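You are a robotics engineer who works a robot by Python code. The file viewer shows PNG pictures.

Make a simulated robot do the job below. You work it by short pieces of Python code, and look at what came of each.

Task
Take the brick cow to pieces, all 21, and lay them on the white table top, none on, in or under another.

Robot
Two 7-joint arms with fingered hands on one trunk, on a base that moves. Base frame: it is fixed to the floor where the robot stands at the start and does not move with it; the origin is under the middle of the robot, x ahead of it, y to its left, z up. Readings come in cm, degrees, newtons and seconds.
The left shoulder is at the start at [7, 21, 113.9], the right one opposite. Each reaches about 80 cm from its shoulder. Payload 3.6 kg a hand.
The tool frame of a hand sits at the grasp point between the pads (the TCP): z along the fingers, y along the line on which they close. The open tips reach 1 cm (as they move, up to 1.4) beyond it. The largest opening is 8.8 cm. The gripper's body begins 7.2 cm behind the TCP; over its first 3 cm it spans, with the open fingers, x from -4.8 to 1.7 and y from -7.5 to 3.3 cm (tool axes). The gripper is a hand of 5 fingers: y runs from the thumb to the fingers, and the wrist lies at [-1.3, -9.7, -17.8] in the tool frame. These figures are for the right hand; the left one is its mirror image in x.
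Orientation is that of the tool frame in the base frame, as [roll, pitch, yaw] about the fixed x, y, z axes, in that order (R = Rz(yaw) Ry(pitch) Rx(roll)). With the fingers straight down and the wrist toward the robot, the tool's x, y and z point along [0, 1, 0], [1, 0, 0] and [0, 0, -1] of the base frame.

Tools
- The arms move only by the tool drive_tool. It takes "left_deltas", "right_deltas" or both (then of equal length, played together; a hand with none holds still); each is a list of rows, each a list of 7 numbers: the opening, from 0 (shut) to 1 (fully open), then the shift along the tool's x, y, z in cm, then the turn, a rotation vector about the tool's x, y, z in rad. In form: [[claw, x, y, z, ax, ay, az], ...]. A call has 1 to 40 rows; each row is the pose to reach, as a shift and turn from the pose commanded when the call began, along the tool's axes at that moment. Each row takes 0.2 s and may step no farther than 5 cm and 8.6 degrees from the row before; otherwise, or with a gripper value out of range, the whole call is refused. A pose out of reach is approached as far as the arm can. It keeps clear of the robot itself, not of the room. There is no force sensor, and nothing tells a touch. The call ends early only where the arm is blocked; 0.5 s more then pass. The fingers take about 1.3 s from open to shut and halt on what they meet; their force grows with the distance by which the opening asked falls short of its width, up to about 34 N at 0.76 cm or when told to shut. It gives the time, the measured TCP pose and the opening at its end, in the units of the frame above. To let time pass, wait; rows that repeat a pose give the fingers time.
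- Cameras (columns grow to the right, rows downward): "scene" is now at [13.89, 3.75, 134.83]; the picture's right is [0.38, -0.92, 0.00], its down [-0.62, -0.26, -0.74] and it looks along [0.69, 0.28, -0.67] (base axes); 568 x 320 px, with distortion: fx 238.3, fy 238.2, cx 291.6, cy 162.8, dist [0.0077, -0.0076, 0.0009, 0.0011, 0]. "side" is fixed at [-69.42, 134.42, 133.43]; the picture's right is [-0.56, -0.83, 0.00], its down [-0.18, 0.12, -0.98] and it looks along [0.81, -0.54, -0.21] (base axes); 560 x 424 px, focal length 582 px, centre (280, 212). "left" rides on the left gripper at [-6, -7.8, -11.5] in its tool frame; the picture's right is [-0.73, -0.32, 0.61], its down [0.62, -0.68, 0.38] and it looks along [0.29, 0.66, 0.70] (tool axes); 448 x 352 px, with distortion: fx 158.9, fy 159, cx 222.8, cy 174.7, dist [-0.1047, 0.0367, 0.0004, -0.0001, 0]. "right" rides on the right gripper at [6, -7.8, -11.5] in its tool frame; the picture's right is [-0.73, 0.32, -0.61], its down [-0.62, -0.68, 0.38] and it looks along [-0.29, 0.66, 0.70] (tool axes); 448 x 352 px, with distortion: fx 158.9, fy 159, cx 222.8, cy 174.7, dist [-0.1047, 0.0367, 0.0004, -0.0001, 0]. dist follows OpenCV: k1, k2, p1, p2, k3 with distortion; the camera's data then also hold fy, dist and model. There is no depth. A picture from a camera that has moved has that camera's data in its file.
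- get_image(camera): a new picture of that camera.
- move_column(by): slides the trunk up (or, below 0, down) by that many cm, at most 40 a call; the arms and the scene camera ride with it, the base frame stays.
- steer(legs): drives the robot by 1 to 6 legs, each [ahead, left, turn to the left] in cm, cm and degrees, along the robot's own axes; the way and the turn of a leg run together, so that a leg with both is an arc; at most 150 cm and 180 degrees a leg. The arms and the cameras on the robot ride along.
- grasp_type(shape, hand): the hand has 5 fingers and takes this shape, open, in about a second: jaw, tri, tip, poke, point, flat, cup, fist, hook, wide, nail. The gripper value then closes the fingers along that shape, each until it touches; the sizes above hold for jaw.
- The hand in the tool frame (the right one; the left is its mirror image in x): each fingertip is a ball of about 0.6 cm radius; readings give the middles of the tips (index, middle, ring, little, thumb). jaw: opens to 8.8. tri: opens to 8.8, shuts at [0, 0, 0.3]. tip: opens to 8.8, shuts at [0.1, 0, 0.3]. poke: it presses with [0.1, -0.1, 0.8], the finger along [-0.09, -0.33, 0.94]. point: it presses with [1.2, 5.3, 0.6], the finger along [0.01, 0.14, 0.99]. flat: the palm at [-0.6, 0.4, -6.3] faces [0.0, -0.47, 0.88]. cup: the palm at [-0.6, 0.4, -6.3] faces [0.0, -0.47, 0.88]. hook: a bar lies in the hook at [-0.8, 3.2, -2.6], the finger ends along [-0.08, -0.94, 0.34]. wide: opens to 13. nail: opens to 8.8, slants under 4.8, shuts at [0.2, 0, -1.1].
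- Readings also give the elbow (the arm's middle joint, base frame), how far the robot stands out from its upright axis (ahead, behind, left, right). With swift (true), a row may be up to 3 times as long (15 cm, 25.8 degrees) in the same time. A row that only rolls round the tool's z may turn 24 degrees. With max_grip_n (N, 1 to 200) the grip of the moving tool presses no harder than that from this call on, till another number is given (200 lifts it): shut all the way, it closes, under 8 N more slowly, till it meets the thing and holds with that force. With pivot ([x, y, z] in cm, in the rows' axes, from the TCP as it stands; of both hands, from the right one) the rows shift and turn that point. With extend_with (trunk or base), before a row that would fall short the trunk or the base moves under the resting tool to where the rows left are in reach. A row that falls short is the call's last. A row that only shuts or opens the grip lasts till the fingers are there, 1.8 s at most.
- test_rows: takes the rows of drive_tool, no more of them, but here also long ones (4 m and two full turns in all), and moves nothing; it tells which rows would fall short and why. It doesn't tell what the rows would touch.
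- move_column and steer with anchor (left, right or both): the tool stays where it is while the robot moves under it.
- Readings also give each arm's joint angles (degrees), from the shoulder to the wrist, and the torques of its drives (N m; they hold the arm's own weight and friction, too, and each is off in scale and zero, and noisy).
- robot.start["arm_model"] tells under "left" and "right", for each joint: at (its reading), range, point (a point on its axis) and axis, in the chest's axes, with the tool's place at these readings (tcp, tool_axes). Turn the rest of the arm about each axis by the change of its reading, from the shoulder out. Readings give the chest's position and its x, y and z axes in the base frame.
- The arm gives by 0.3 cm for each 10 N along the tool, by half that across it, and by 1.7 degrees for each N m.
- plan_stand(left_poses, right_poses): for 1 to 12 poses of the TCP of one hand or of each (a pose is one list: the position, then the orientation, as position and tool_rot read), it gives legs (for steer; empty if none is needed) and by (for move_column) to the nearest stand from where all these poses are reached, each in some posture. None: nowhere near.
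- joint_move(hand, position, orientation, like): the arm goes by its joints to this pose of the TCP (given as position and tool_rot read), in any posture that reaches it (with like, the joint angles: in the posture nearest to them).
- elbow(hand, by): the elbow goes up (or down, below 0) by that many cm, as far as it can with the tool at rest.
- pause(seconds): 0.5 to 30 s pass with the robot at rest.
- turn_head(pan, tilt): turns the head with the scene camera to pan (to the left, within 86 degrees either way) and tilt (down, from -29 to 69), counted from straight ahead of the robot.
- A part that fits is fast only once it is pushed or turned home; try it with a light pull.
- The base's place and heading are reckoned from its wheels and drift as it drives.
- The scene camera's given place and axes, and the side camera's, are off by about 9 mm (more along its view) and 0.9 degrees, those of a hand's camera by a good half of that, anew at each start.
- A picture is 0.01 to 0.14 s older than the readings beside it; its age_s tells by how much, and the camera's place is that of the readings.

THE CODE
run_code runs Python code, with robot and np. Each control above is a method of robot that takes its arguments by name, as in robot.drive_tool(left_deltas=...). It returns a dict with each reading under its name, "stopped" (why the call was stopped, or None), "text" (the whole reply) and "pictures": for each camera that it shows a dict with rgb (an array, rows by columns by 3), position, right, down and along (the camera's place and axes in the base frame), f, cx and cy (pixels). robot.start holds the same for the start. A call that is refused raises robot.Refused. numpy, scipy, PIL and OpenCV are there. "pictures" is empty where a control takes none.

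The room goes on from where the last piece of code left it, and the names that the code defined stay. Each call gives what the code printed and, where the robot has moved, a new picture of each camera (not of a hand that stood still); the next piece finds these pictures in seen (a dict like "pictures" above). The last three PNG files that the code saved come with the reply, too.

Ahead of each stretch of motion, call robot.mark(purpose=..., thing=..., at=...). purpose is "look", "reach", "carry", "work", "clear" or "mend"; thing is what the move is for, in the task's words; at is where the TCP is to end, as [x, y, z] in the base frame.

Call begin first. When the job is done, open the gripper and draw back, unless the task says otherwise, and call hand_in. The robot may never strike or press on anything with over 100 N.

Request:
begin()

```text
The code runs in /workdir/runs/start0.
clock: 0.0
left_position: [39.13, 39.67, 108.69]
left_tool_rot: [-180.0, 0.2, 90.0]
left_grip_width: 8.79
left_shape: jaw
left_fingertips: [[-0.5, 4.91, 0.23], [0.96, 5.01, 0.29], [2.32, 5.02, 0.04], [3.58, 4.84, -1.67], [-0.01, -5.0, 0.13]]
left_joint angles: [34.2, 121.3, -25.2, 126.1, 103.4, -50.5, 24.9]
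left_joint torques: [2.05, 7.69, 5.41, -2.42, -0.08, 0.51, -0.05]
left_elbow: [0.89, 48.01, 127.67]
right_position: [56.84, 0.57, 104.89]
right_tool_rot: [-179.9, 0.0, 90.0]
right_grip_width: 8.77
right_shape: jaw
right_fingertips: [[0.5, 4.88, 0.28], [-0.89, 4.95, 0.33], [-2.37, 5.0, -0.03], [-3.6, 4.87, -1.63], [0.02, -5.06, 0.08]]
right_joint angles: [105.1, 18.4, -93.4, 92.4, -111.5, 80.9, -103.6]
right_joint torques: [14.17, 0.6, 7.55, -0.78, -0.32, 0.02, -0.07]
right_elbow: [36.16, -28.12, 121.82]
trunk travel left (down, up): [-67.5, 26.5]
robot x, y, heading: [0.52, 0.19, -0.0]
stands out: [63.2, 26.7, 55.4, 33.8]
chest position: [0.27, 0.14, 113.93]
chest axes: [[1.0, 0.0, -0.0022], [0.0, 1.0, -0.0013], [0.0022, 0.0013, 1.0]]
head pan, tilt: [22.5, 42.0]
at 0 s; pictures: scene, right, left, side
```

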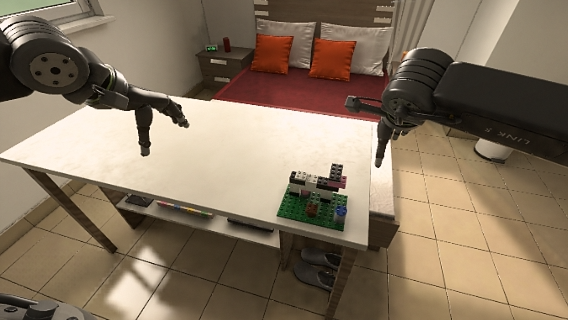

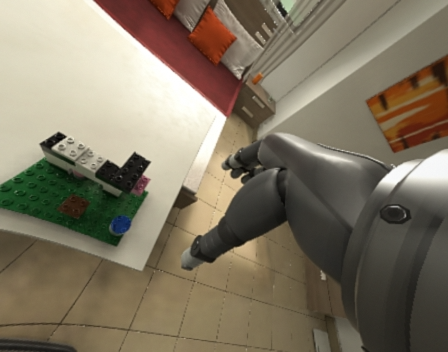

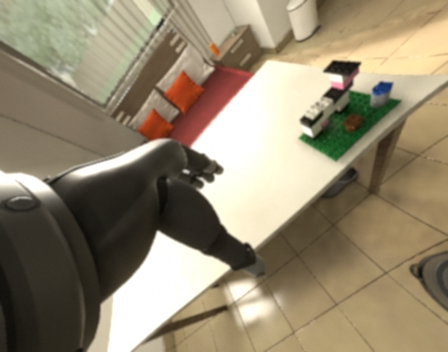

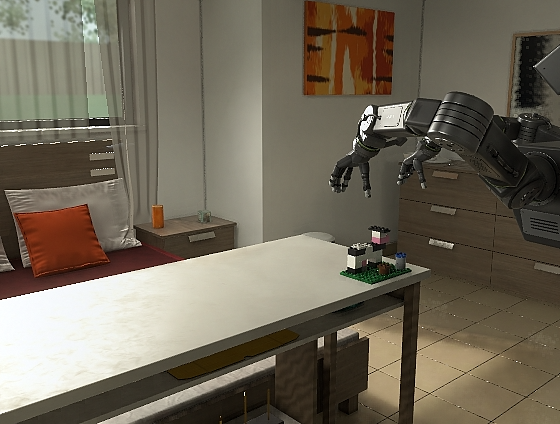

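```python
import numpy as np, cv2
from PIL import Image
print(robot.start.keys())
for k,v in robot.start['pictures'].items():
    print(k, {a:(b if a!='rgb' else b.shape) for a,b in v.items()})
print(robot.start['arm_model'])
def crop(p,x0,y0,x1,y1,s,name):
    im=Image.fromarray(p['rgb'][y0:y1,x0:x1]).resize(((x1-x0)*s,(y1-y0)*s),Image.BICUBIC); im.save(name)
P=robot.start['pictures']
crop(P['scene'],265,150,375,240,9,'a.png')
crop(P['right'],0,110,180,260,6,'b.png')
crop(P['side'],330,215,430,295,10,'c.png')
```

```text
dict_keys(['stopped', 'text', 'clock', 'left_position', 'left_tool_rot', 'left_grip_width', 'left_shape', 'left_fingertips', 'left_joint angles', 'left_joint torques', 'left_elbow', 'right_position', 'right_tool_rot', 'right_grip_width', 'right_shape', 'right_fingertips', 'right_joint angles', 'right_joint torques', 'right_elbow', 'trunk travel left (down, up)', 'robot x, y, heading', 'stands out', 'chest position', 'chest axes', 'head pan, tilt', 'pictures', 'arm_model'])
scene {'position': array([ 13.89,   3.75, 134.83]), 'right': array([ 3.833e-01, -9.236e-01,  4.000e-04]), 'down': array([-0.6194, -0.2574, -0.7417]), 'along': array([ 0.6852,  0.2841, -0.6707]), 'f': 238.3, 'cx': 291.6, 'cy': 162.8, 'fy': 238.2, 'dist': array([ 0.0077, -0.0076,  0.0009,  0.0011,  0.    ]), 'model': 'radial', 'age_s': 0.021, 'rgb': (320, 568, 3)}
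right {'position': array([ 49.  ,   6.59, 116.42]), 'right': array([ 0.3232, -0.7256,  0.6075]), 'down': array([-0.6817, -0.6237, -0.3824]), 'along': array([ 0.6564, -0.2907, -0.6963]), 'f': 158.9, 'cx': 222.8, 'cy': 174.7, 'fy': 159.0, 'dist': array([-1.047e-01,  3.670e-02,  4.000e-04, -1.000e-04,  0.000e+00]), 'model': 'radial', 'age_s': 0.045, 'rgb': (352, 448, 3)}
left {'position': array([ 31.5 ,  33.79, 120.17]), 'right': array([-0.3223, -0.7279, -0.6053]), 'down': array([-0.6817,  0.6221, -0.3851]), 'along': array([ 0.6568,  0.2884, -0.6966]), 'f': 158.9, 'cx': 222.8, 'cy': 174.7, 'fy': 159.0, 'dist': array([-1.047e-01,  3.670e-02,  4.000e-04, -1.000e-04,  0.000e+00]), 'model': 'radial', 'age_s': 0.023, 'rgb': (352, 448, 3)}
side {'position': array([-69.42, 134.42, 133.43]), 'right': array([-0.5561, -0.8311,  0.    ]), 'down': array([-0.1751,  0.1171, -0.9776]), 'along': array([ 0.8124, -0.5436, -0.2107]), 'f': 582.5, 'cx': 280.0, 'cy': 212.0, 'age_s': 0.027, 'rgb': (424, 560, 3)}
{'left': {'at': [34.17, 121.33, -25.16, 126.14, 103.36, -50.51, 24.92], 'range': [[-66.0, 170.0], [-23.0, 147.0], [-147.0, 147.0], [2.0, 144.0], [-164.0, 164.0], [-81.0, 81.0], [-172.0, 172.0]], 'point': [[6.75, 14.08, 0.05], [6.75, 20.88, 0.06], [4.05, 28.73, 4.02], [0.53, 47.71, 13.88], [10.26, 47.06, 14.47], [28.91, 40.63, 12.81], [32.24, 40.63, 8.42]], 'axis': [[0.0, -1.0, -0.0013], [0.8261, -0.0008, 0.5635], [0.293, -0.8536, -0.4307], [0.0844, 0.4718, -0.8776], [-0.9419, 0.325, 0.0842], [-0.3357, -0.9065, -0.2562], [-0.6045, -0.0013, 0.7966]], 'slides': [False, False, False, False, False, False, False], 'tcp': [38.66, 39.4, -4.95], 'tool_axes': [[0.0, 1.0, 0.0017], [1.0, 0.0, 0.0033], [0.0033, 0.0017, -1.0]]}, 'right': {'at': [105.14, 18.43, -93.42, 92.44, -111.45, 80.89, -103.62], 'range':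 [[-66.0, 170.0], [-23.0, 147.0], [-147.0, 147.0], [2.0, 144.0], [-164.0, 164.0], [-81.0, 81.0], [-172.0, 172.0]], 'point': [[6.75, -14.39, 0.01], [6.75, -21.18, 0.0], [15.17, -24.09, 2.3], [35.76, -28.13, 7.73], [41.08, -19.99, 8.61], [46.64, -0.99, 8.93], [49.96, -0.98, 4.55]], 'axis': [[0.0, -1.0, -0.0013], [0.2633, 0.0013, -0.9647], [0.9152, -0.3165, 0.2494], [-0.2446, 0.0553, 0.968], [0.2809, 0.9596, 0.0162], [-0.7743, 0.2365, -0.587], [0.6044, 0.0015, -0.7967]], 'slides': [False, False, False, False, False, False, False], 'tcp': [56.38, 0.3, -8.82], 'tool_axes': [[0.0, 1.0, 0.0019], [1.0, 0.0, 0.0032], [0.0032, 0.0019, -1.0]]}}
at 0 s; pictures: a.png, b.png, c.png
```

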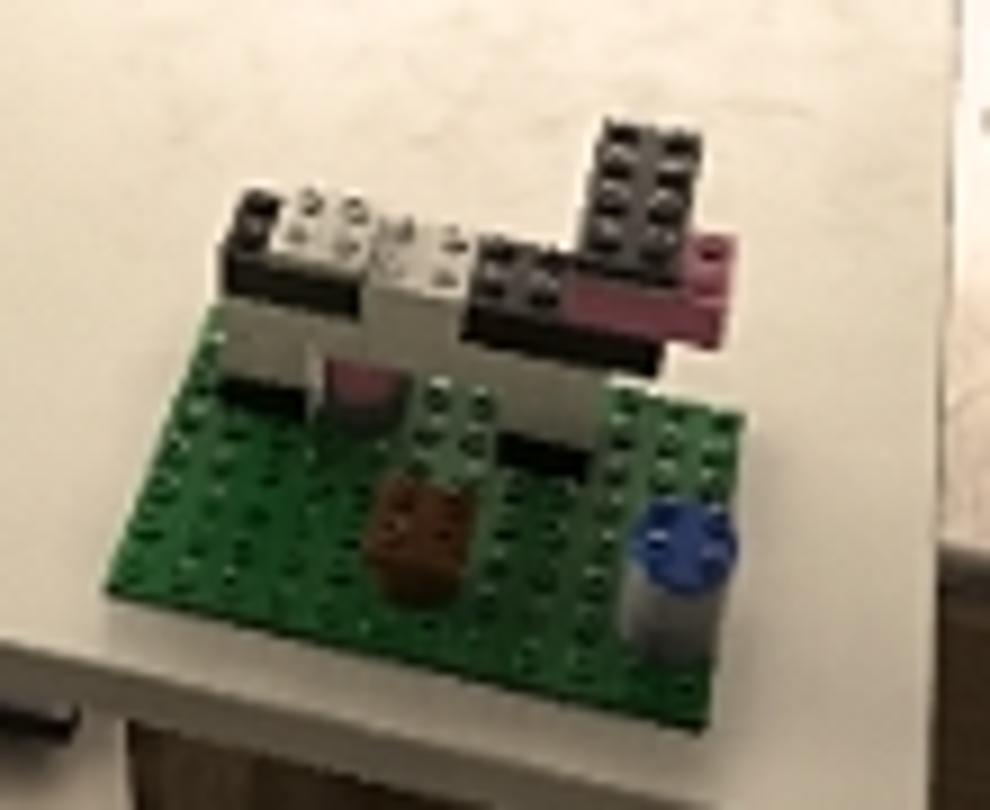

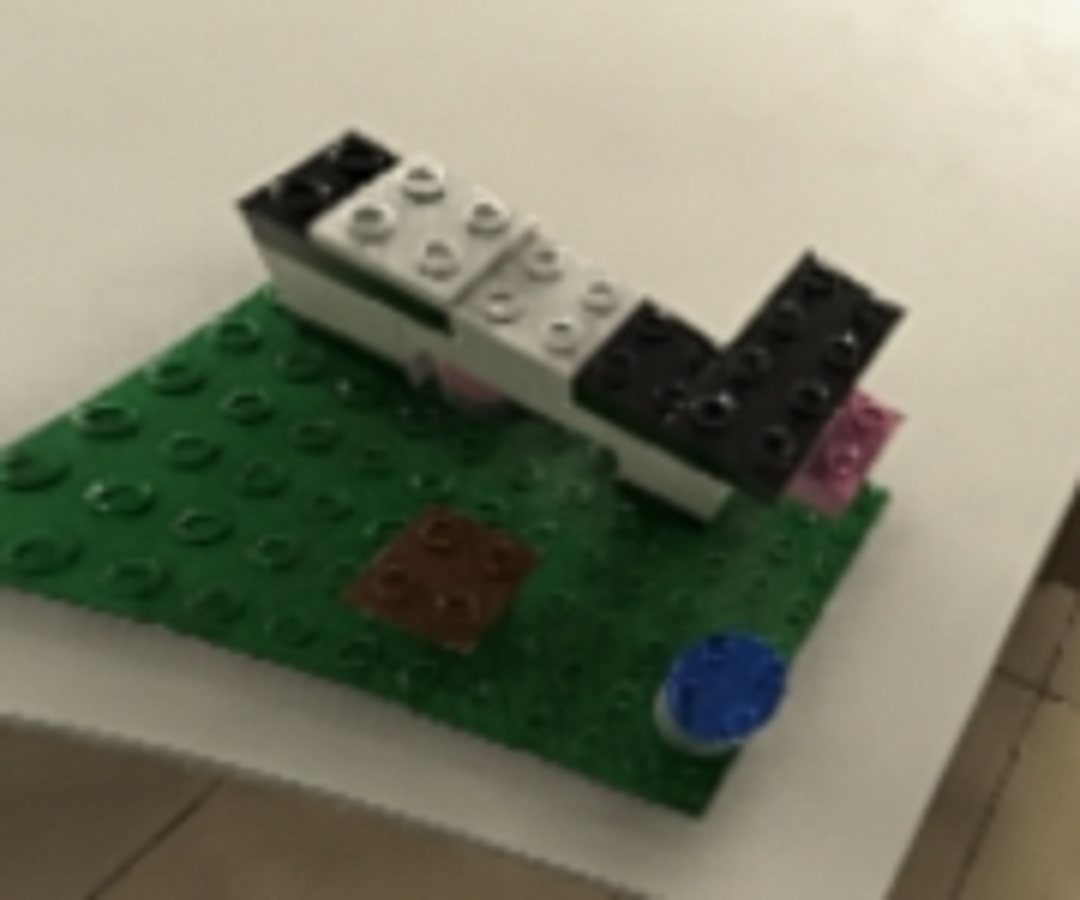

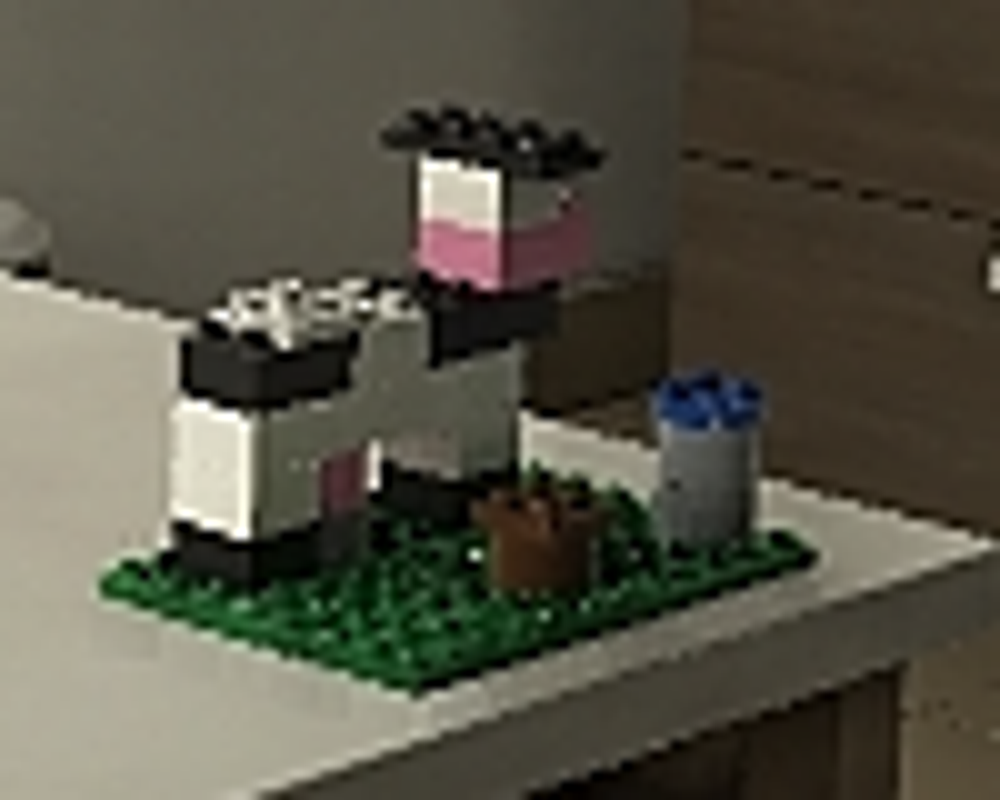

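```python
from scipy.spatial.transform import Rotation as Rot
from scipy.optimize import least_squares
np.set_printoptions(precision=2,suppress=True,linewidth=150)
def Kd(p):
    K=np.array([[p['f'],0,p['cx']],[0,p.get('fy',p['f']),p['cy']],[0,0,1.]]); d=np.array(p.get('dist',np.zeros(5)),float); return K,d
def Rc(p): return np.array([p['right'],p['down'],p['along']],float)
def proj(p,X):
    X=np.atleast_2d(np.array(X,float)); K,d=Kd(p)
    Xc=(X-p['position'])@Rc(p).T
    uv,_=cv2.projectPoints(Xc.reshape(-1,1,3),np.zeros(3),np.zeros(3),K,d); return uv.reshape(-1,2)
def ray(p,uv):
    K,d=Kd(p)
    n=cv2.undistortPointsIter(np.array(uv,float).reshape(-1,1,2),K,d,None,None,(3,100,1e-9)).reshape(-1,2)
    v=np.c_[n,np.ones(len(n))]@Rc(p); return v/np.linalg.norm(v,axis=1)[:,None]
def onz(p,uv,z):
    v=ray(p,uv); t=(z-p['position'][2])/v[:,2]; return p['position']+v*t[:,None]
def tri(obs):
    A=np.zeros((3,3));b=np.zeros(3)
    for p,uv in obs:
        v=ray(p,[uv])[0]; M=np.eye(3)-np.outer(v,v); A+=M;b+=M@p['position']
    X=np.linalg.solve(A,b); return X,[np.round(proj(p,X)[0]-uv,1) for p,uv in obs]
def c2(x0,y0,s): return lambda u,v:((u+.5)/s-.5+x0,(v+.5)/s-.5+y0)
A=c2(265,150,9);B=c2(0,110,6);C=c2(330,215,10)
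print('near right',tri([(P['scene'],A(705,725)),(P['right'],B(700,812)),(P['side'],C(818,555))]))
print('far right',tri([(P['scene'],A(745,412)),(P['right'],B(890,490))]))
print('near left',tri([(P['scene'],A(105,592)),(P['side'],C(415,688))]))
print('blue',tri([(P['scene'],A(685,545)),(P['right'],B(725,688)),(P['side'],C(708,395))]))
print('brown',tri([(P['scene'],A(420,522)),(P['right'],B(445,578)),(P['side'],C(540,505))]))
print('ears',tri([(P['scene'],A(640,200)),(P['right'],B(795,375)),(P['side'],C(495,140))]))
print('table corner',tri([(P['scene'],(367,246)),(P['right'],(141,268)),(P['side'],(430,269))]))
crop(P['left'],290,50,410,170,8,'a.png')
```

```text
near right (array([52.06,  4.49, 77.8 ]), [array([0.2, 0.9]), array([0.1, 1. ]), array([-1.3, -0.5])])
far right (array([65.19,  6.28, 77.47]), [array([-0.2, -0. ]), array([0.2, 0.1])])
near left (array([49.53, 23.26, 77.77]), [array([0.1, 0.7]), array([-0.5, -0.4])])
blue (array([54.83,  6.44, 82.52]), [array([0.2, 0.3]), array([-0.1,  0.6]), array([-0.6, -0.2])])
brown (array([53.81, 14.43, 80.68]), [array([-0.2,  0.6]), array([0.6, 0.4]), array([-0.6, -0.4])])
ears (array([60.79, 10.27, 90.06]), [array([0.4, 0.3]), array([-0.6,  1.1]), array([-0.8, -0.4])])
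table corner (array([50.56, -2.34, 77.15]), [array([0.3, 0.1]), array([-0.1,  1.6]), array([-1.1,  0.1])])
at 0 s; pictures: a.png
```

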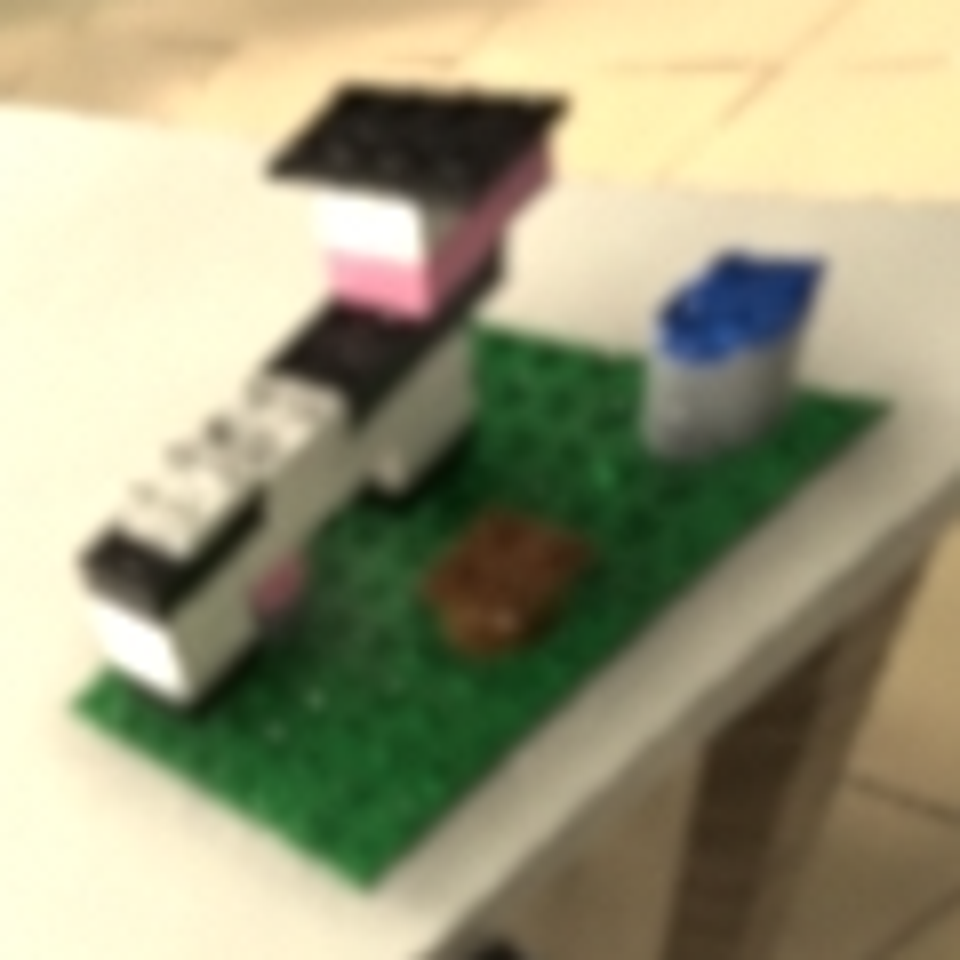

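```python
from PIL import ImageDraw
S=1.6;H=1.92;PH=0.64
# name:(c0,c1,r0,r1,z0,z1,round)
parts={'plate':(0,12,0,8,-PH,0,0),
'hoofR':(1,3,5,7,0,H,0),'legR':(1,3,5,7,H,2*H,0),'hoofF':(7,9,5,7,0,H,0),'legF':(7,9,5,7,H,2*H,0),
'pail':(3,5,5,7,0,H,1),'udder':(3,5,5,7,H,2*H,1),'bodyR':(1,5,5,7,2*H,3*H,0),'bodyF':(5,9,5,7,2*H,3*H,0),
'rump':(1,4,5,7,3*H,4*H,0),'mid':(4,6,5,7,3*H,4*H,0),'neck':(6,10,5,7,3*H,4*H,0),'spot':(2,4,5,7,4*H,4*H+PH,0),
'pink':(8,11,5,7,4*H,5*H,0),'head':(8,10,5,7,5*H,6*H,0),'ears':(8,10,4,8,6*H,6*H+PH,0),
'stoolleg':(5,7,1,3,0,H,1),'seat':(5,7,1,3,H,H+PH,0),'can1':(10,12,1,3,0,H,1),'can2':(10,12,1,3,H,2*H,1),'lid':(10,12,1,3,2*H,2*H+PH,1)}
# model frame: X = across the cow (near->far), Y = to the left (head->tail), origin near-left corner of plate top
M=np.array([49.53,23.3,77.75,7.7])
def W(c,r,z,M_=None):
    m=M if M_ is None else M_; a=np.radians(m[3]); v=np.array([np.cos(a),np.sin(a),0]); u=np.array([np.sin(a),-np.cos(a),0])
    return m[:3]+np.multiply.outer(np.array(c,float)*S,u)+np.multiply.outer(np.array(r,float)*S,v)+np.multiply.outer(np.array(z,float),[0,0,1.])
def edges(n):
    c0,c1,r0,r1,z0,z1,rd=parts[n]; E=[]
    if rd:
        t=np.linspace(0,2*np.pi,25)
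        for z in (z0,z1): E.append(W((c0+c1)/2+np.cos(t)*.99,(r0+r1)/2+np.sin(t)*.99,z+0*t))
    else:
        cs=[(c0,r0),(c1,r0),(c1,r1),(c0,r1),(c0,r0)]; t=np.linspace(0,1,8)
        for (a,b),(c,d) in zip(cs,cs[1:]):
            for z in (z0,z1): E.append(W(a+(c-a)*t,b+(d-b)*t,z+0*t))
            E.append(W(a+0*t,b+0*t,z0+(z1-z0)*t))
    return E
def overlay(p,box,s,name,names=None,pts=None):
    x0,y0,x1,y1=box
    im=Image.fromarray(p['rgb']).crop(box).resize(((x1-x0)*s,(y1-y0)*s),Image.BICUBIC); d=ImageDraw.Draw(im)
    f=lambda X:[tuple(q) for q in (proj(p,X)-[x0,y0]+.5)*s-.5]
    for n in (parts if names is None else names):
        for e in edges(n): d.line(f(e),fill=(255,0,0),width=1)
    if pts is not None:
        for q in f(pts): d.ellipse([q[0]-3,q[1]-3,q[0]+3,q[1]+3],outline=(0,255,255))
    im.save(name)
overlay(P['scene'],(265,150,375,240),9,'a.png');overlay(P['right'],(0,110,180,260),6,'b.png');overlay(P['side'],(330,215,430,295),10,'c.png')
print(onz(P['scene'],[(367,246),(0,156),(377,122),(108,92)],77.1))
print(onz(P['right'],[(141,268),(226,116)],77.1))
```

```text
[[ 50.59  -2.26  77.1 ]
 [ 34.36 131.31  77.1 ]
 [112.48   3.52  77.1 ]
 [ 87.53 141.47  77.1 ]]
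[[ 50.81  -2.2   77.1 ]
 [115.79   1.36  77.1 ]]
at 0 s; pictures: a.png, b.png, c.png
```

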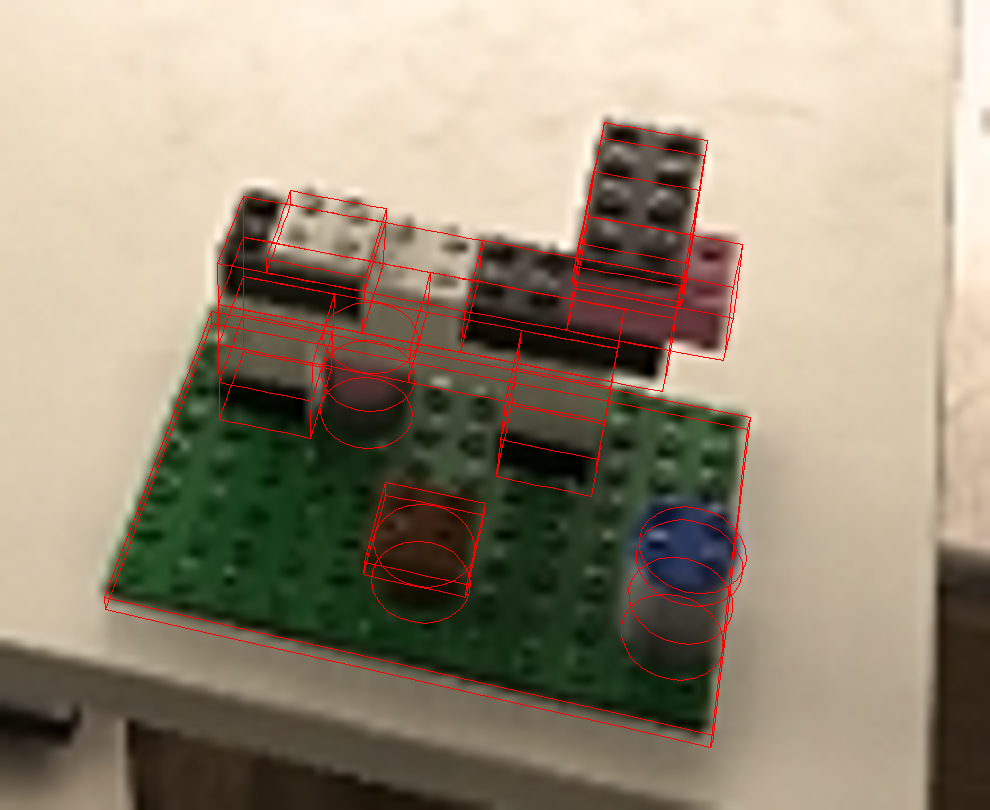

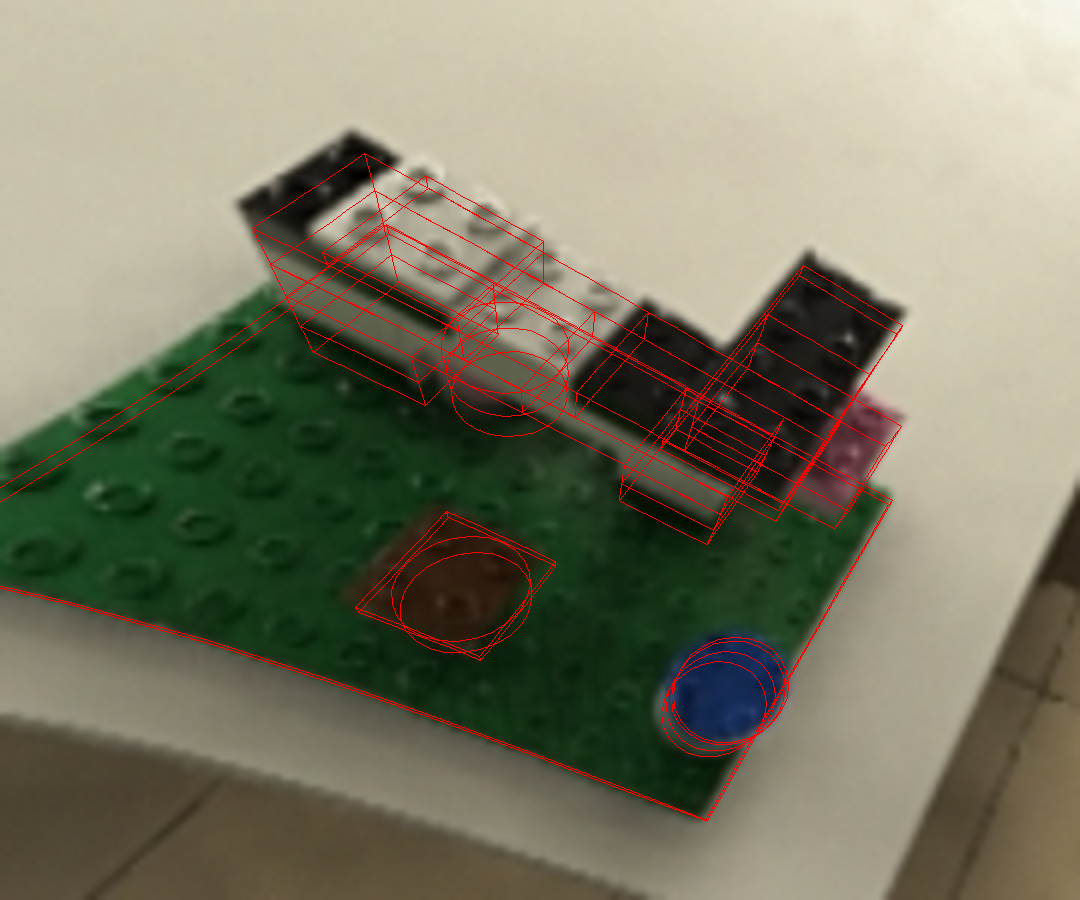

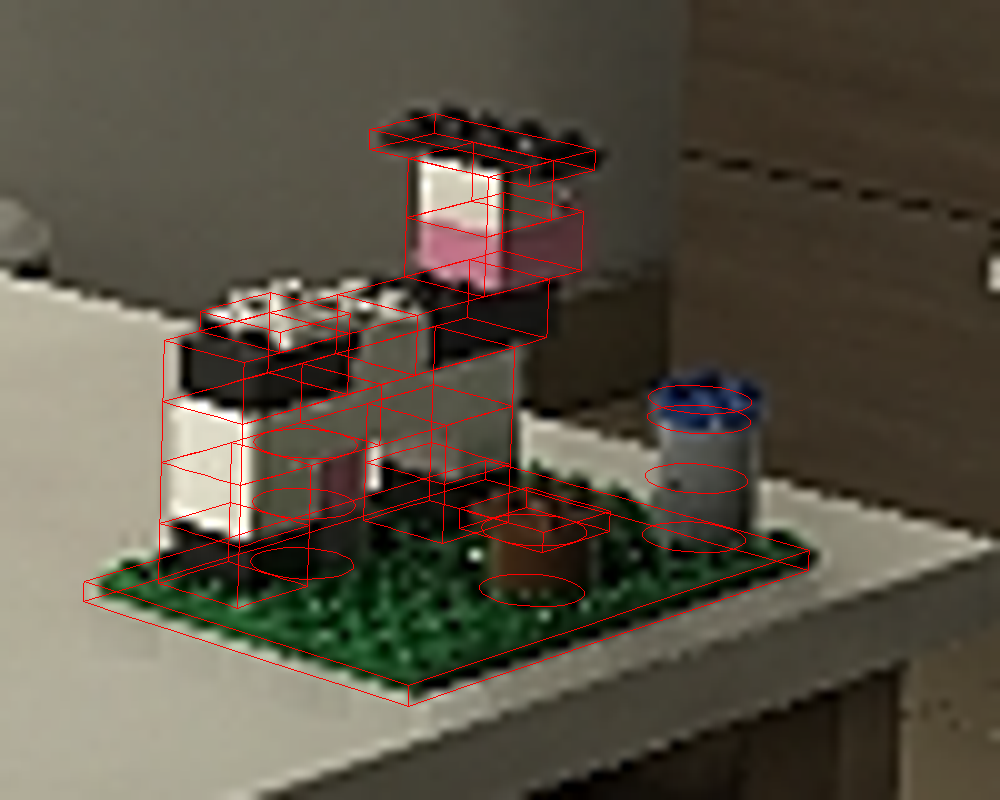

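```python
AM=robot.start['arm_model']
def fk(hand,q,full=False):
    m=AM[hand]; R=np.eye(3); t=np.zeros(3); pts=[]
    for i in range(7):
        ax=np.array(m['axis'][i]);ax=ax/np.linalg.norm(ax); p=np.array(m['point'][i])
        pts.append(R@p+t)
        a=np.radians(q[i]-m['at'][i]); Kx=np.array([[0,-ax[2],ax[1]],[ax[2],0,-ax[0]],[-ax[1],ax[0],0]])
        Ri=np.eye(3)+np.sin(a)*Kx+(1-np.cos(a))*Kx@Kx
        t=t+R@(p-Ri@p); R=R@Ri
    T=R@np.array(m['tcp'])+t; Rt=R@np.array(m['tool_axes']).T
    return (T,Rt,pts) if full else (T,Rt)
def ik(hand,T,Rt,q0,w=0.02):
    rg=np.array(AM[hand]['range']); mid=rg.mean(1); hw=(rg[:,1]-rg[:,0])/2
    def f(q):
        t,R=fk(hand,q); return np.r_[t-T,20*Rot.from_matrix(R@Rt.T).as_rotvec(),w*5*((q-mid)/hw)**3,w*0.01*(q-q0)]
    r=least_squares(f,np.clip(q0,rg[:,0]+.1,rg[:,1]-.1),bounds=(rg[:,0],rg[:,1]),max_nfev=60)
    return r.x,np.linalg.norm(r.fun[:6]),np.min(np.minimum(r.x-rg[:,0],rg[:,1]-r.x))
R0=np.array([[0,1,0],[1,0,0],[0,0,-1.]]).T
def Rz(a): return Rot.from_euler('z',a,degrees=True).as_matrix()
def Rx(a): return Rot.from_euler('x',a,degrees=True).as_matrix()
def Ry(a): return Rot.from_euler('y',a,degrees=True).as_matrix()
# tilt>0 about +x: tool z swings toward +y (left) -> right hand ; tilt<0 -> left hand
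qR=np.array(AM['right']['at']);qL=np.array(AM['left']['at'])
for dz in (0,-10):
  for dx in (40,46,52):
    print('dz',dz,'dx',dx)
    for hand,q0,cases in (('right',qR,[(0,-4,90,30),(0,-4,90,0),(0,0,79,30),(0,6,79,0),(22,-8,78,0),(22,12,78,0),(12,12,78,0)]),('left',qL,[(0,-4,88,-50),(0,-4,88,-80),(0,4,79,-40),(0,-8,79,-40)])):
        out=[]
        for x,y,z,t in cases:
            q,e,mg=ik(hand,np.array([dx+x,y,z-113.9-dz]),Rx(t)@R0,q0)
            out.append((round(e,1),round(mg)))
        print(hand,out,np.round(q))
```

```text
dz 0 dx 40
right [(np.float64(0.0), 5), (np.float64(0.0), 11), (np.float64(1.2), 0), (np.float64(0.0), 11), (np.float64(0.0), 30), (np.float64(0.0), 7), (np.float64(0.0), 15)] [  84.   -8. -119.   75. -130.   64.  -77.]
left [(np.float64(0.0), 13), (np.float64(0.0), 23), (np.float64(0.0), 19), (np.float64(0.0), 23)] [ 18.  22. -60. 117.   4. -58.  84.]
dz 0 dx 46
right [(np.float64(0.0), 17), (np.float64(0.0), 17), (np.float64(0.0), 1), (np.float64(0.0), 15), (np.float64(0.0), 36), (np.float64(2.6), 0), (np.float64(0.0), 13)] [  79.  -10. -112.   56. -129.   59.  -93.]
left [(np.float64(0.0), 24), (np.float64(0.0), 33), (np.float64(0.0), 29), (np.float64(0.0), 28)] [ 30.  22. -63. 107.  12. -53.  86.]
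dz 0 dx 52
right [(np.float64(0.0), 26), (np.float64(0.0), 19), (np.float64(0.0), 10), (np.float64(0.0), 18), (np.float64(1.2), 9), (np.float64(6.8), 1), (np.float64(0.1), 0)] [  70.  -23.  -93.   19. -134.   50. -120.]
left [(np.float64(0.0), 36), (np.float64(0.0), 46), (np.float64(0.0), 36), (np.float64(0.0), 34)] [ 38.  20. -64.  94.  21. -47.  82.]
dz -10 dx 40
right [(np.float64(0.0), 1), (np.float64(0.0), 10), (np.float64(0.0), 8), (np.float64(0.0), 16), (np.float64(0.0), 25), (np.float64(0.0), 12), (np.float64(0.0), 16)] [ 102.   -7. -119.   84. -115.   64.  -77.]
left [(np.float64(0.0), 5), (np.float64(0.0), 9), (np.float64(0.0), 6), (np.float64(0.0), 12)] [ 55.  29. -83. 129.  17. -69. 113.]
dz -10 dx 46
right [(np.float64(0.0), 14), (np.float64(0.0), 18), (np.float64(0.0), 15), (np.float64(0.0), 17), (np.float64(0.0), 29), (np.float64(0.9), 0), (np.float64(0.0), 15)] [  95.   -8. -114.   67. -115.   62.  -92.]
left [(np.float64(0.0), 17), (np.float64(0.0), 21), (np.float64(0.0), 18), (np.float64(0.0), 20)] [ 59.  29. -81. 118.  24. -61. 107.]
dz -10 dx 52
right [(np.float64(0.0), 27), (np.float64(0.0), 19), (np.float64(0.0), 23), (np.float64(0.0), 19), (np.float64(0.0), 25), (np.float64(4.9), 0), (np.float64(0.0), 9)] [  87.  -14. -107.   42. -115.   59. -111.]
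left [(np.float64(1.7), 0), (np.float64(0.0), 34), (np.float64(0.0), 31), (np.float64(0.0), 27)] [ 60.  26. -76. 105.  31. -54.  98.]
at 0 s; pictures: none, as the robot has not moved
```

```python
robot.mark(purpose="reach",thing="brick cow",at=[69,19.5,97])
def show(r,keys=None):
    print(r['text'] if keys is None else {k:r[k] for k in keys})
r=robot.steer(legs=[[13.5,10.4,7.7]]); print(r['stopped'])
r=robot.move_column(by=-7); print(r['stopped'])
r=robot.turn_head(pan=0,tilt=52)
r=robot.grasp_type(shape='tip',hand='left')
r=robot.grasp_type(shape='tip',hand='right'); show(r)
last=r
```

```text
None
None
clock: 6.7
left_position: [46.22, 55.72, 101.66]
left_tool_rot: [-180.0, 0.1, 97.8]
left_grip_width: 8.71
left_shape: tip
left_fingertips: [[-0.12, 4.95, 0.15], [0.82, -0.3, -3.87], [2.12, -0.6, -4.59], [2.95, -0.6, -5.19], [-0.01, -5.0, 0.13]]
left_joint angles: [34.0, 121.4, -24.9, 126.0, 103.7, -50.6, 24.8]
left_joint torques: [1.88, 7.61, 5.38, -2.45, -0.07, 0.48, -0.04]
left_elbow: [7.09, 58.46, 120.57]
right_position: [68.97, 19.29, 97.94]
right_tool_rot: [-180.0, 0.0, 97.8]
right_grip_width: 8.79
right_shape: tip
right_fingertips: [[0.02, 4.89, 0.19], [-0.84, -0.25, -3.54], [-2.09, -0.62, -4.25], [-3.11, -0.66, -4.7], [0.02, -5.06, 0.08]]
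right_joint angles: [105.5, 18.4, -93.6, 92.4, -111.1, 80.8, -103.7]
right_joint torques: [13.83, -0.25, 7.41, -1.02, -0.3, 0.02, -0.13]
right_elbow: [52.32, -11.68, 114.55]
trunk travel left (down, up): [-60.5, 33.5]
robot x, y, heading: [12.65, 11.34, 8.0]
stands out: [62.5, 26.7, 55.4, 33.8]
chest position: [12.99, 11.24, 106.77]
chest axes: [[0.9908, 0.1356, -0.0022], [-0.1356, 0.9908, -0.0013], [0.002, 0.0016, 1.0]]
head pan, tilt: [0.1, 52.1]
at 7 s; pictures: scene, right, left, side
```

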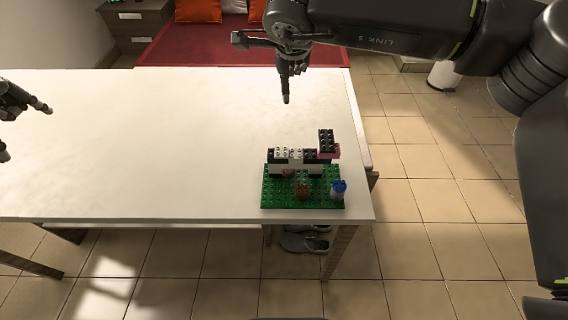

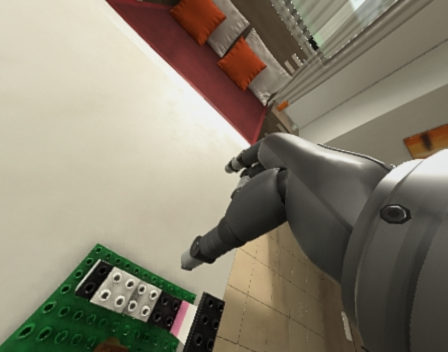

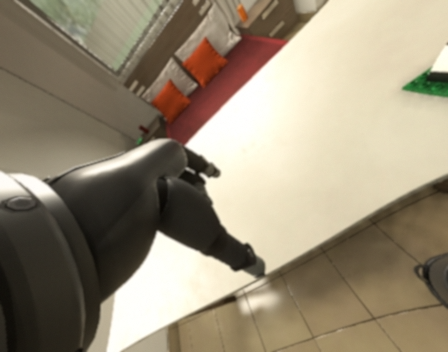

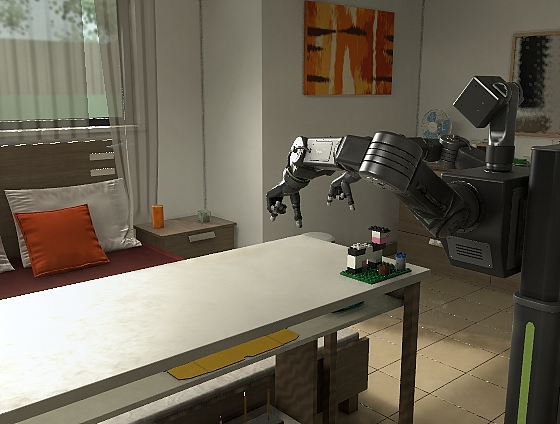

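```python
S1=dict(seen)
crop(S1['scene'],250,115,360,220,9,'a.png')
crop(S1['right'],0,230,240,352,5,'b.png')
crop(S1['side'],250,120,430,300,6,'c.png')
```

```text
at 7 s; pictures: a.png, b.png, c.png
```

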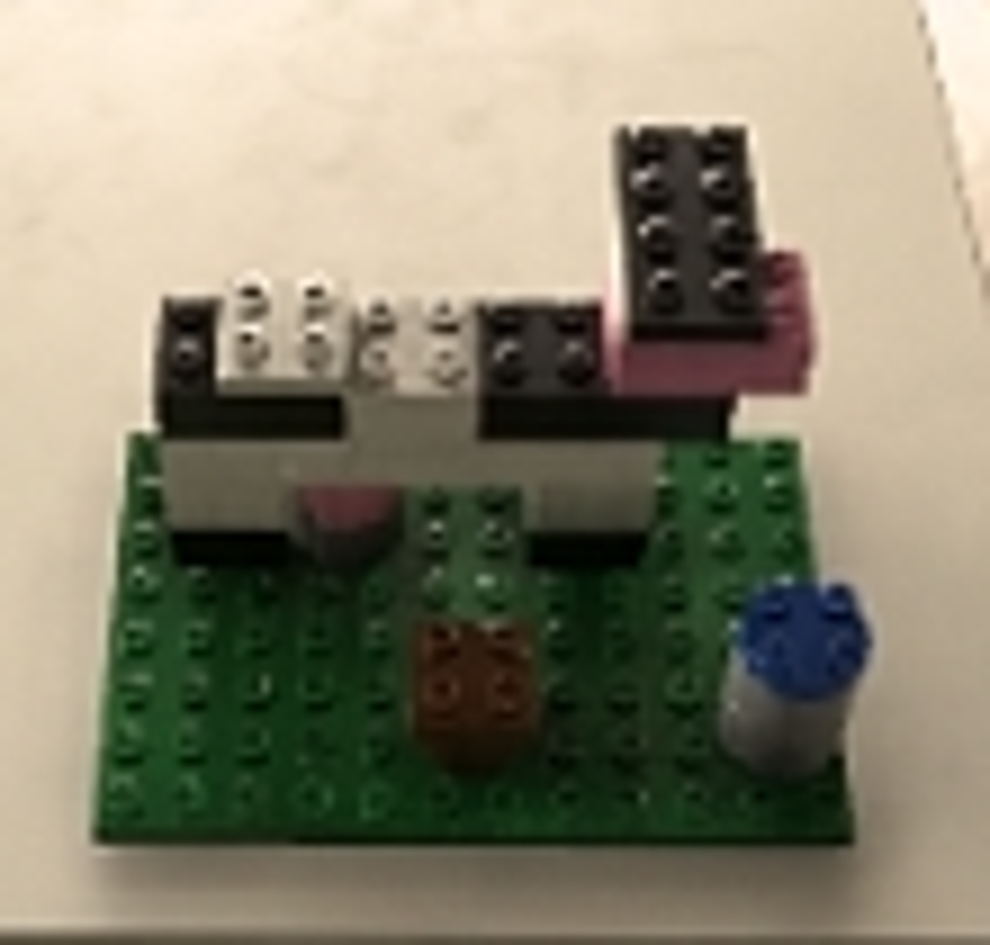

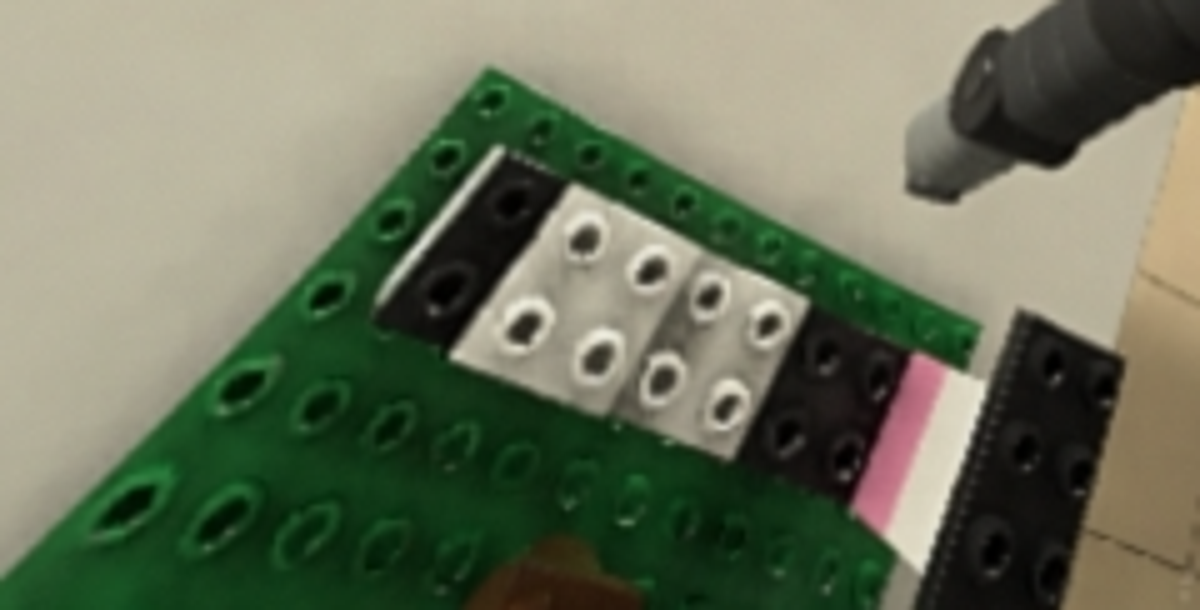

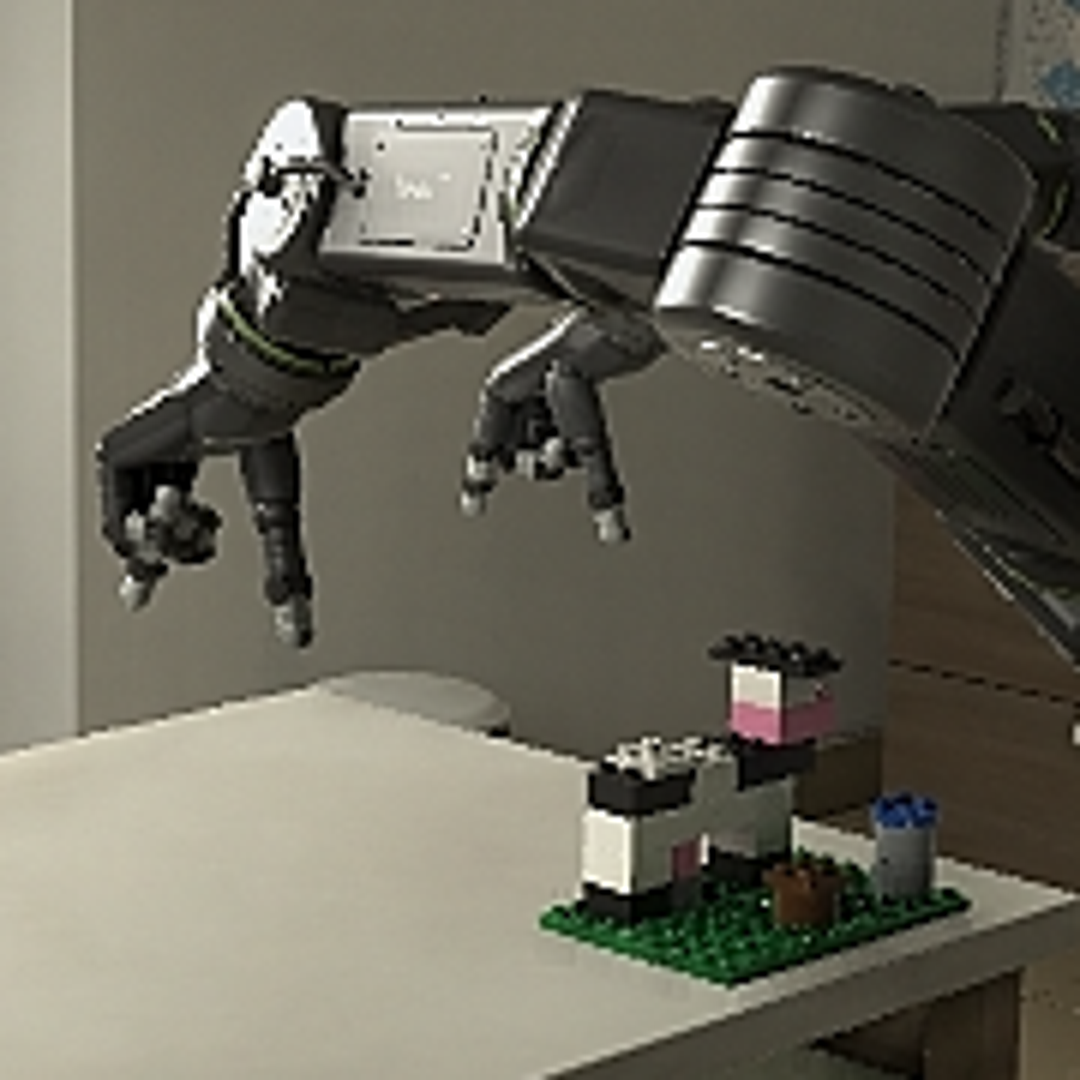

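```python
from scipy.ndimage import map_coordinates
COL={'k':(25,23,23),'w':(190,185,165),'g':(25,80,30),'p':(170,80,105),'n':(90,45,20),'b':(35,60,140),'y':(105,100,95),'d':(55,52,48),'t':(200,190,170)}
pc=dict(plate='g',hoofR='k',legR='w',hoofF='k',legF='w',pail='d',udder='p',bodyR='w',bodyF='w',rump='k',mid='w',neck='k',spot='w',pink='p',head='w',ears='k',stoolleg='n',seat='n',can1='y',can2='y',lid='b')
present=list(parts)
def Mmat(m):
    a=np.radians(m[3]); return np.array([[np.sin(a),-np.cos(a),0],[np.cos(a),np.sin(a),0],[0,0,1.]]).T   # cols: u,v,z
def cast(o,D,names):
    # o,D in model frame (cm)
    best=np.full(len(D),np.inf); idx=np.full(len(D),-1)
    D=np.where(abs(D)<1e-9,1e-9,D)
    for i,n in enumerate(names):
        c0,c1,r0,r1,z0,z1,rd=parts[n]; lo=np.array([c0*S,r0*S,z0]);hi=np.array([c1*S,r1*S,z1])
        t0=(lo-o)/D;t1=(hi-o)/D; tn=np.minimum(t0,t1);tf=np.maximum(t0,t1)
        if rd:
            oc=(o-(lo+hi)/2)[:2]; a=(D[:,:2]**2).sum(1);b=D[:,:2]@oc;c=oc@oc-S*S; q=b*b-a*c; sq=np.sqrt(np.maximum(q,0))
            a0=np.maximum((-b-sq)/a,tn[:,2]);a1=np.minimum((-b+sq)/a,tf[:,2]); ok=(q>0)&(a0<a1)
        else:
            a0=tn.max(1);a1=tf.min(1);ok=a0<a1
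        ok&=(a0>0)&(a0<best); best[ok]=a0[ok];idx[ok]=i
    return best,idx
def samples(n,o,step=0.35):
    c0,c1,r0,r1,z0,z1,rd=parts[n]; Pp=[];Tt=[]
    def seg(a,b):
        a=np.array(a,float);b=np.array(b,float);L=np.linalg.norm(b-a);k=max(1,int(L/step)); t=(np.arange(k)+.5)/k
        Pp.append(a+np.outer(t,b-a));Tt.append(np.tile((b-a)/L,(k,1)))
    if rd:
        cx,cy=(c0+c1)/2*S,(r0+r1)/2*S; t=np.linspace(0,2*np.pi,28,endpoint=False)
        for z in (z0,z1): Pp.append(np.c_[cx+S*np.cos(t),cy+S*np.sin(t),z+0*t]);Tt.append(np.c_[-np.sin(t),np.cos(t),0*t])
        d=np.hypot(o[0]-cx,o[1]-cy)
        if d>S*1.2:
            for s in (1,-1):
                a=np.arctan2(o[1]-cy,o[0]-cx)+s*np.arccos(S/d); seg([cx+S*np.cos(a),cy+S*np.sin(a),z0],[cx+S*np.cos(a),cy+S*np.sin(a),z1])
    else:
        cs=np.array([(c0,r0),(c1,r0),(c1,r1),(c0,r1),(c0,r0)])*S
        for a,b in zip(cs,cs[1:]):
            for z in (z0,z1): seg([*a,z],[*b,z])
            seg([*a,z0],[*a,z1])
    return np.vstack(Pp),np.vstack(Tt)
def adj(p,e):
    # e: 3 shift (cm, camera axes) + 3 rotvec (deg, camera axes)
    R=Rc(p).T; U,_,Vt=np.linalg.svd(R); R=U@Vt; R2=R@Rot.from_rotvec(np.radians(e[3:6])).as_matrix()
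    q=dict(p); q['position']=p['position']+R@e[:3]; q['right'],q['down'],q['along']=R2.T; return q
def match(p,m,names,rad=3,mask=None):
    Rm=Mmat(m); o=Rm.T@(p['position']-m[:3])
    X,T=map(np.vstack,zip(*[samples(n,o) for n in names]))
    D=X-o; L=np.linalg.norm(D,axis=1); t,_=cast(o,D/L[:,None],names); Xw=X@Rm.T+m[:3]
    cz=((Xw-p['position'])@p['along'])/L
    ok=(t>L-0.06)&(cz>0.42); X=X[ok];T=T[ok];Xw=Xw[ok]
    if len(X)<5: return None
    uv=proj(p,Xw); tg=proj(p,Xw+0.05*T@Rm.T)-uv; tg/=np.linalg.norm(tg,axis=1)[:,None]+1e-9; nn=np.c_[-tg[:,1],tg[:,0]]
    h,w=p['rgb'].shape[:2]; ok=(uv[:,0]>rad+2)&(uv[:,0]<w-rad-3)&(uv[:,1]>rad+2)&(uv[:,1]<h-rad-3)
    X,uv,nn=X[ok],uv[ok],nn[ok]
    if len(X)<5: return None
    cols=np.array([COL[pc[n]] for n in names]+[COL['t']],float)
    cc=[cols[cast(o,ray(p,uv+s*nn)@Rm,names)[1]] for s in (-1.6,-.4,.4,1.6)]
    dc=cc[2]-cc[1]; ok=(np.linalg.norm(dc,axis=1)>55)&(abs(cc[0]-cc[1]).sum(1)<1)&(abs(cc[2]-cc[3]).sum(1)<1)
    if mask is not None: ok&=~mask(uv)
    X,uv,nn,dc=X[ok],uv[ok],nn[ok],dc[ok]
    if len(X)<5: return None
    ss=np.arange(-rad-.75,rad+.76,.25); G=uv[:,None]+ss[None,:,None]*nn[:,None]
    im=p['rgb'].astype(float); pr=np.stack([map_coordinates(im[...,k],[G[...,1],G[...,0]],order=1,mode='nearest') for k in range(3)],-1)
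    dn=np.linalg.norm(dc,axis=1); pr=(pr*(dc/dn[:,None])[:,None]).sum(-1); g=pr[:,6:]-pr[:,:-6]; s2=ss[3:-3]
    k=g.argmax(1); gm=g.max(1); ok=(gm>0.22*dn)&(k>0)&(k<len(s2)-1)
    wt=np.maximum(g-0.6*gm[:,None],0)*(abs(s2[None]-s2[k][:,None])<1.6); off=(wt*s2).sum(1)/(wt.sum(1)+1e-9)
    return X[ok],(uv+off[:,None]*nn)[ok],nn[ok]
def eres(p,m,mt):
    X,uv,nn=mt; return ((proj(p,X@Mmat(m).T+m[:3])-uv)*nn).sum(1)
def fitcam(p,m,names,e0=None,rads=(5,4,3,2,2),mask=None,prior=0.3):
    e=np.zeros(6) if e0 is None else np.array(e0,float); e00=e.copy()
    for rad in rads:
        mt=match(adj(p,e),m,names,rad,mask)
        r=least_squares(lambda e:np.r_[eres(adj(p,e),m,mt),prior*(e-e00)],e,loss='cauchy',f_scale=max(.4,rad/5)); e=r.x
    return e,mt,eres(adj(p,e),m,mt)
def drawfit(p,m,mt,box,s,name,pts=None):
    x0,y0,x1,y1=box
    im=Image.fromarray(p['rgb']).crop(box).resize(((x1-x0)*s,(y1-y0)*s),Image.BICUBIC); d=ImageDraw.Draw(im)
    f=lambda uv:(uv-[x0,y0]+.5)*s-.5
    if mt is not None:
        for q in f(proj(p,mt[0]@Mmat(m).T+m[:3])): d.ellipse([q[0]-1.5,q[1]-1.5,q[0]+1.5,q[1]+1.5],fill=(255,0,0))
    if pts is not None:
        for q in f(proj(p,pts)): d.ellipse([q[0]-3,q[1]-3,q[0]+3,q[1]+3],outline=(0,255,255))
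    im.save(name)
for cam,box,s,nm in (('scene',(250,115,360,220),9,'a.png'),('right',(0,230,240,352),5,'b.png')):
    e,mt,rs=fitcam(S1[cam],M,present,rads=(7,6,5,4,3,2,2)); print(cam,e,len(rs),np.median(abs(rs))); drawfit(adj(S1[cam],e),M,mt,box,s,nm)
e,mt,rs=fitcam(P['right'],M,present,rads=(7,6,5,4,3,2,2)); print(e,len(rs),np.median(abs(rs))); drawfit(adj(P['right'],e),M,mt,(0,110,180,260),6,'c.png')
```

```text
scene [ 0.02  0.8  -0.66  0.51  0.21 -0.15] 579 0.12239969595605603
right [-0.68  0.22  0.79  0.07  0.66 -0.52] 282 0.1722897604625762
[-0.66  0.86  0.46  0.88  0.57 -0.02] 514 0.1473308903150655
at 7 s; pictures: a.png, b.png, c.png
```

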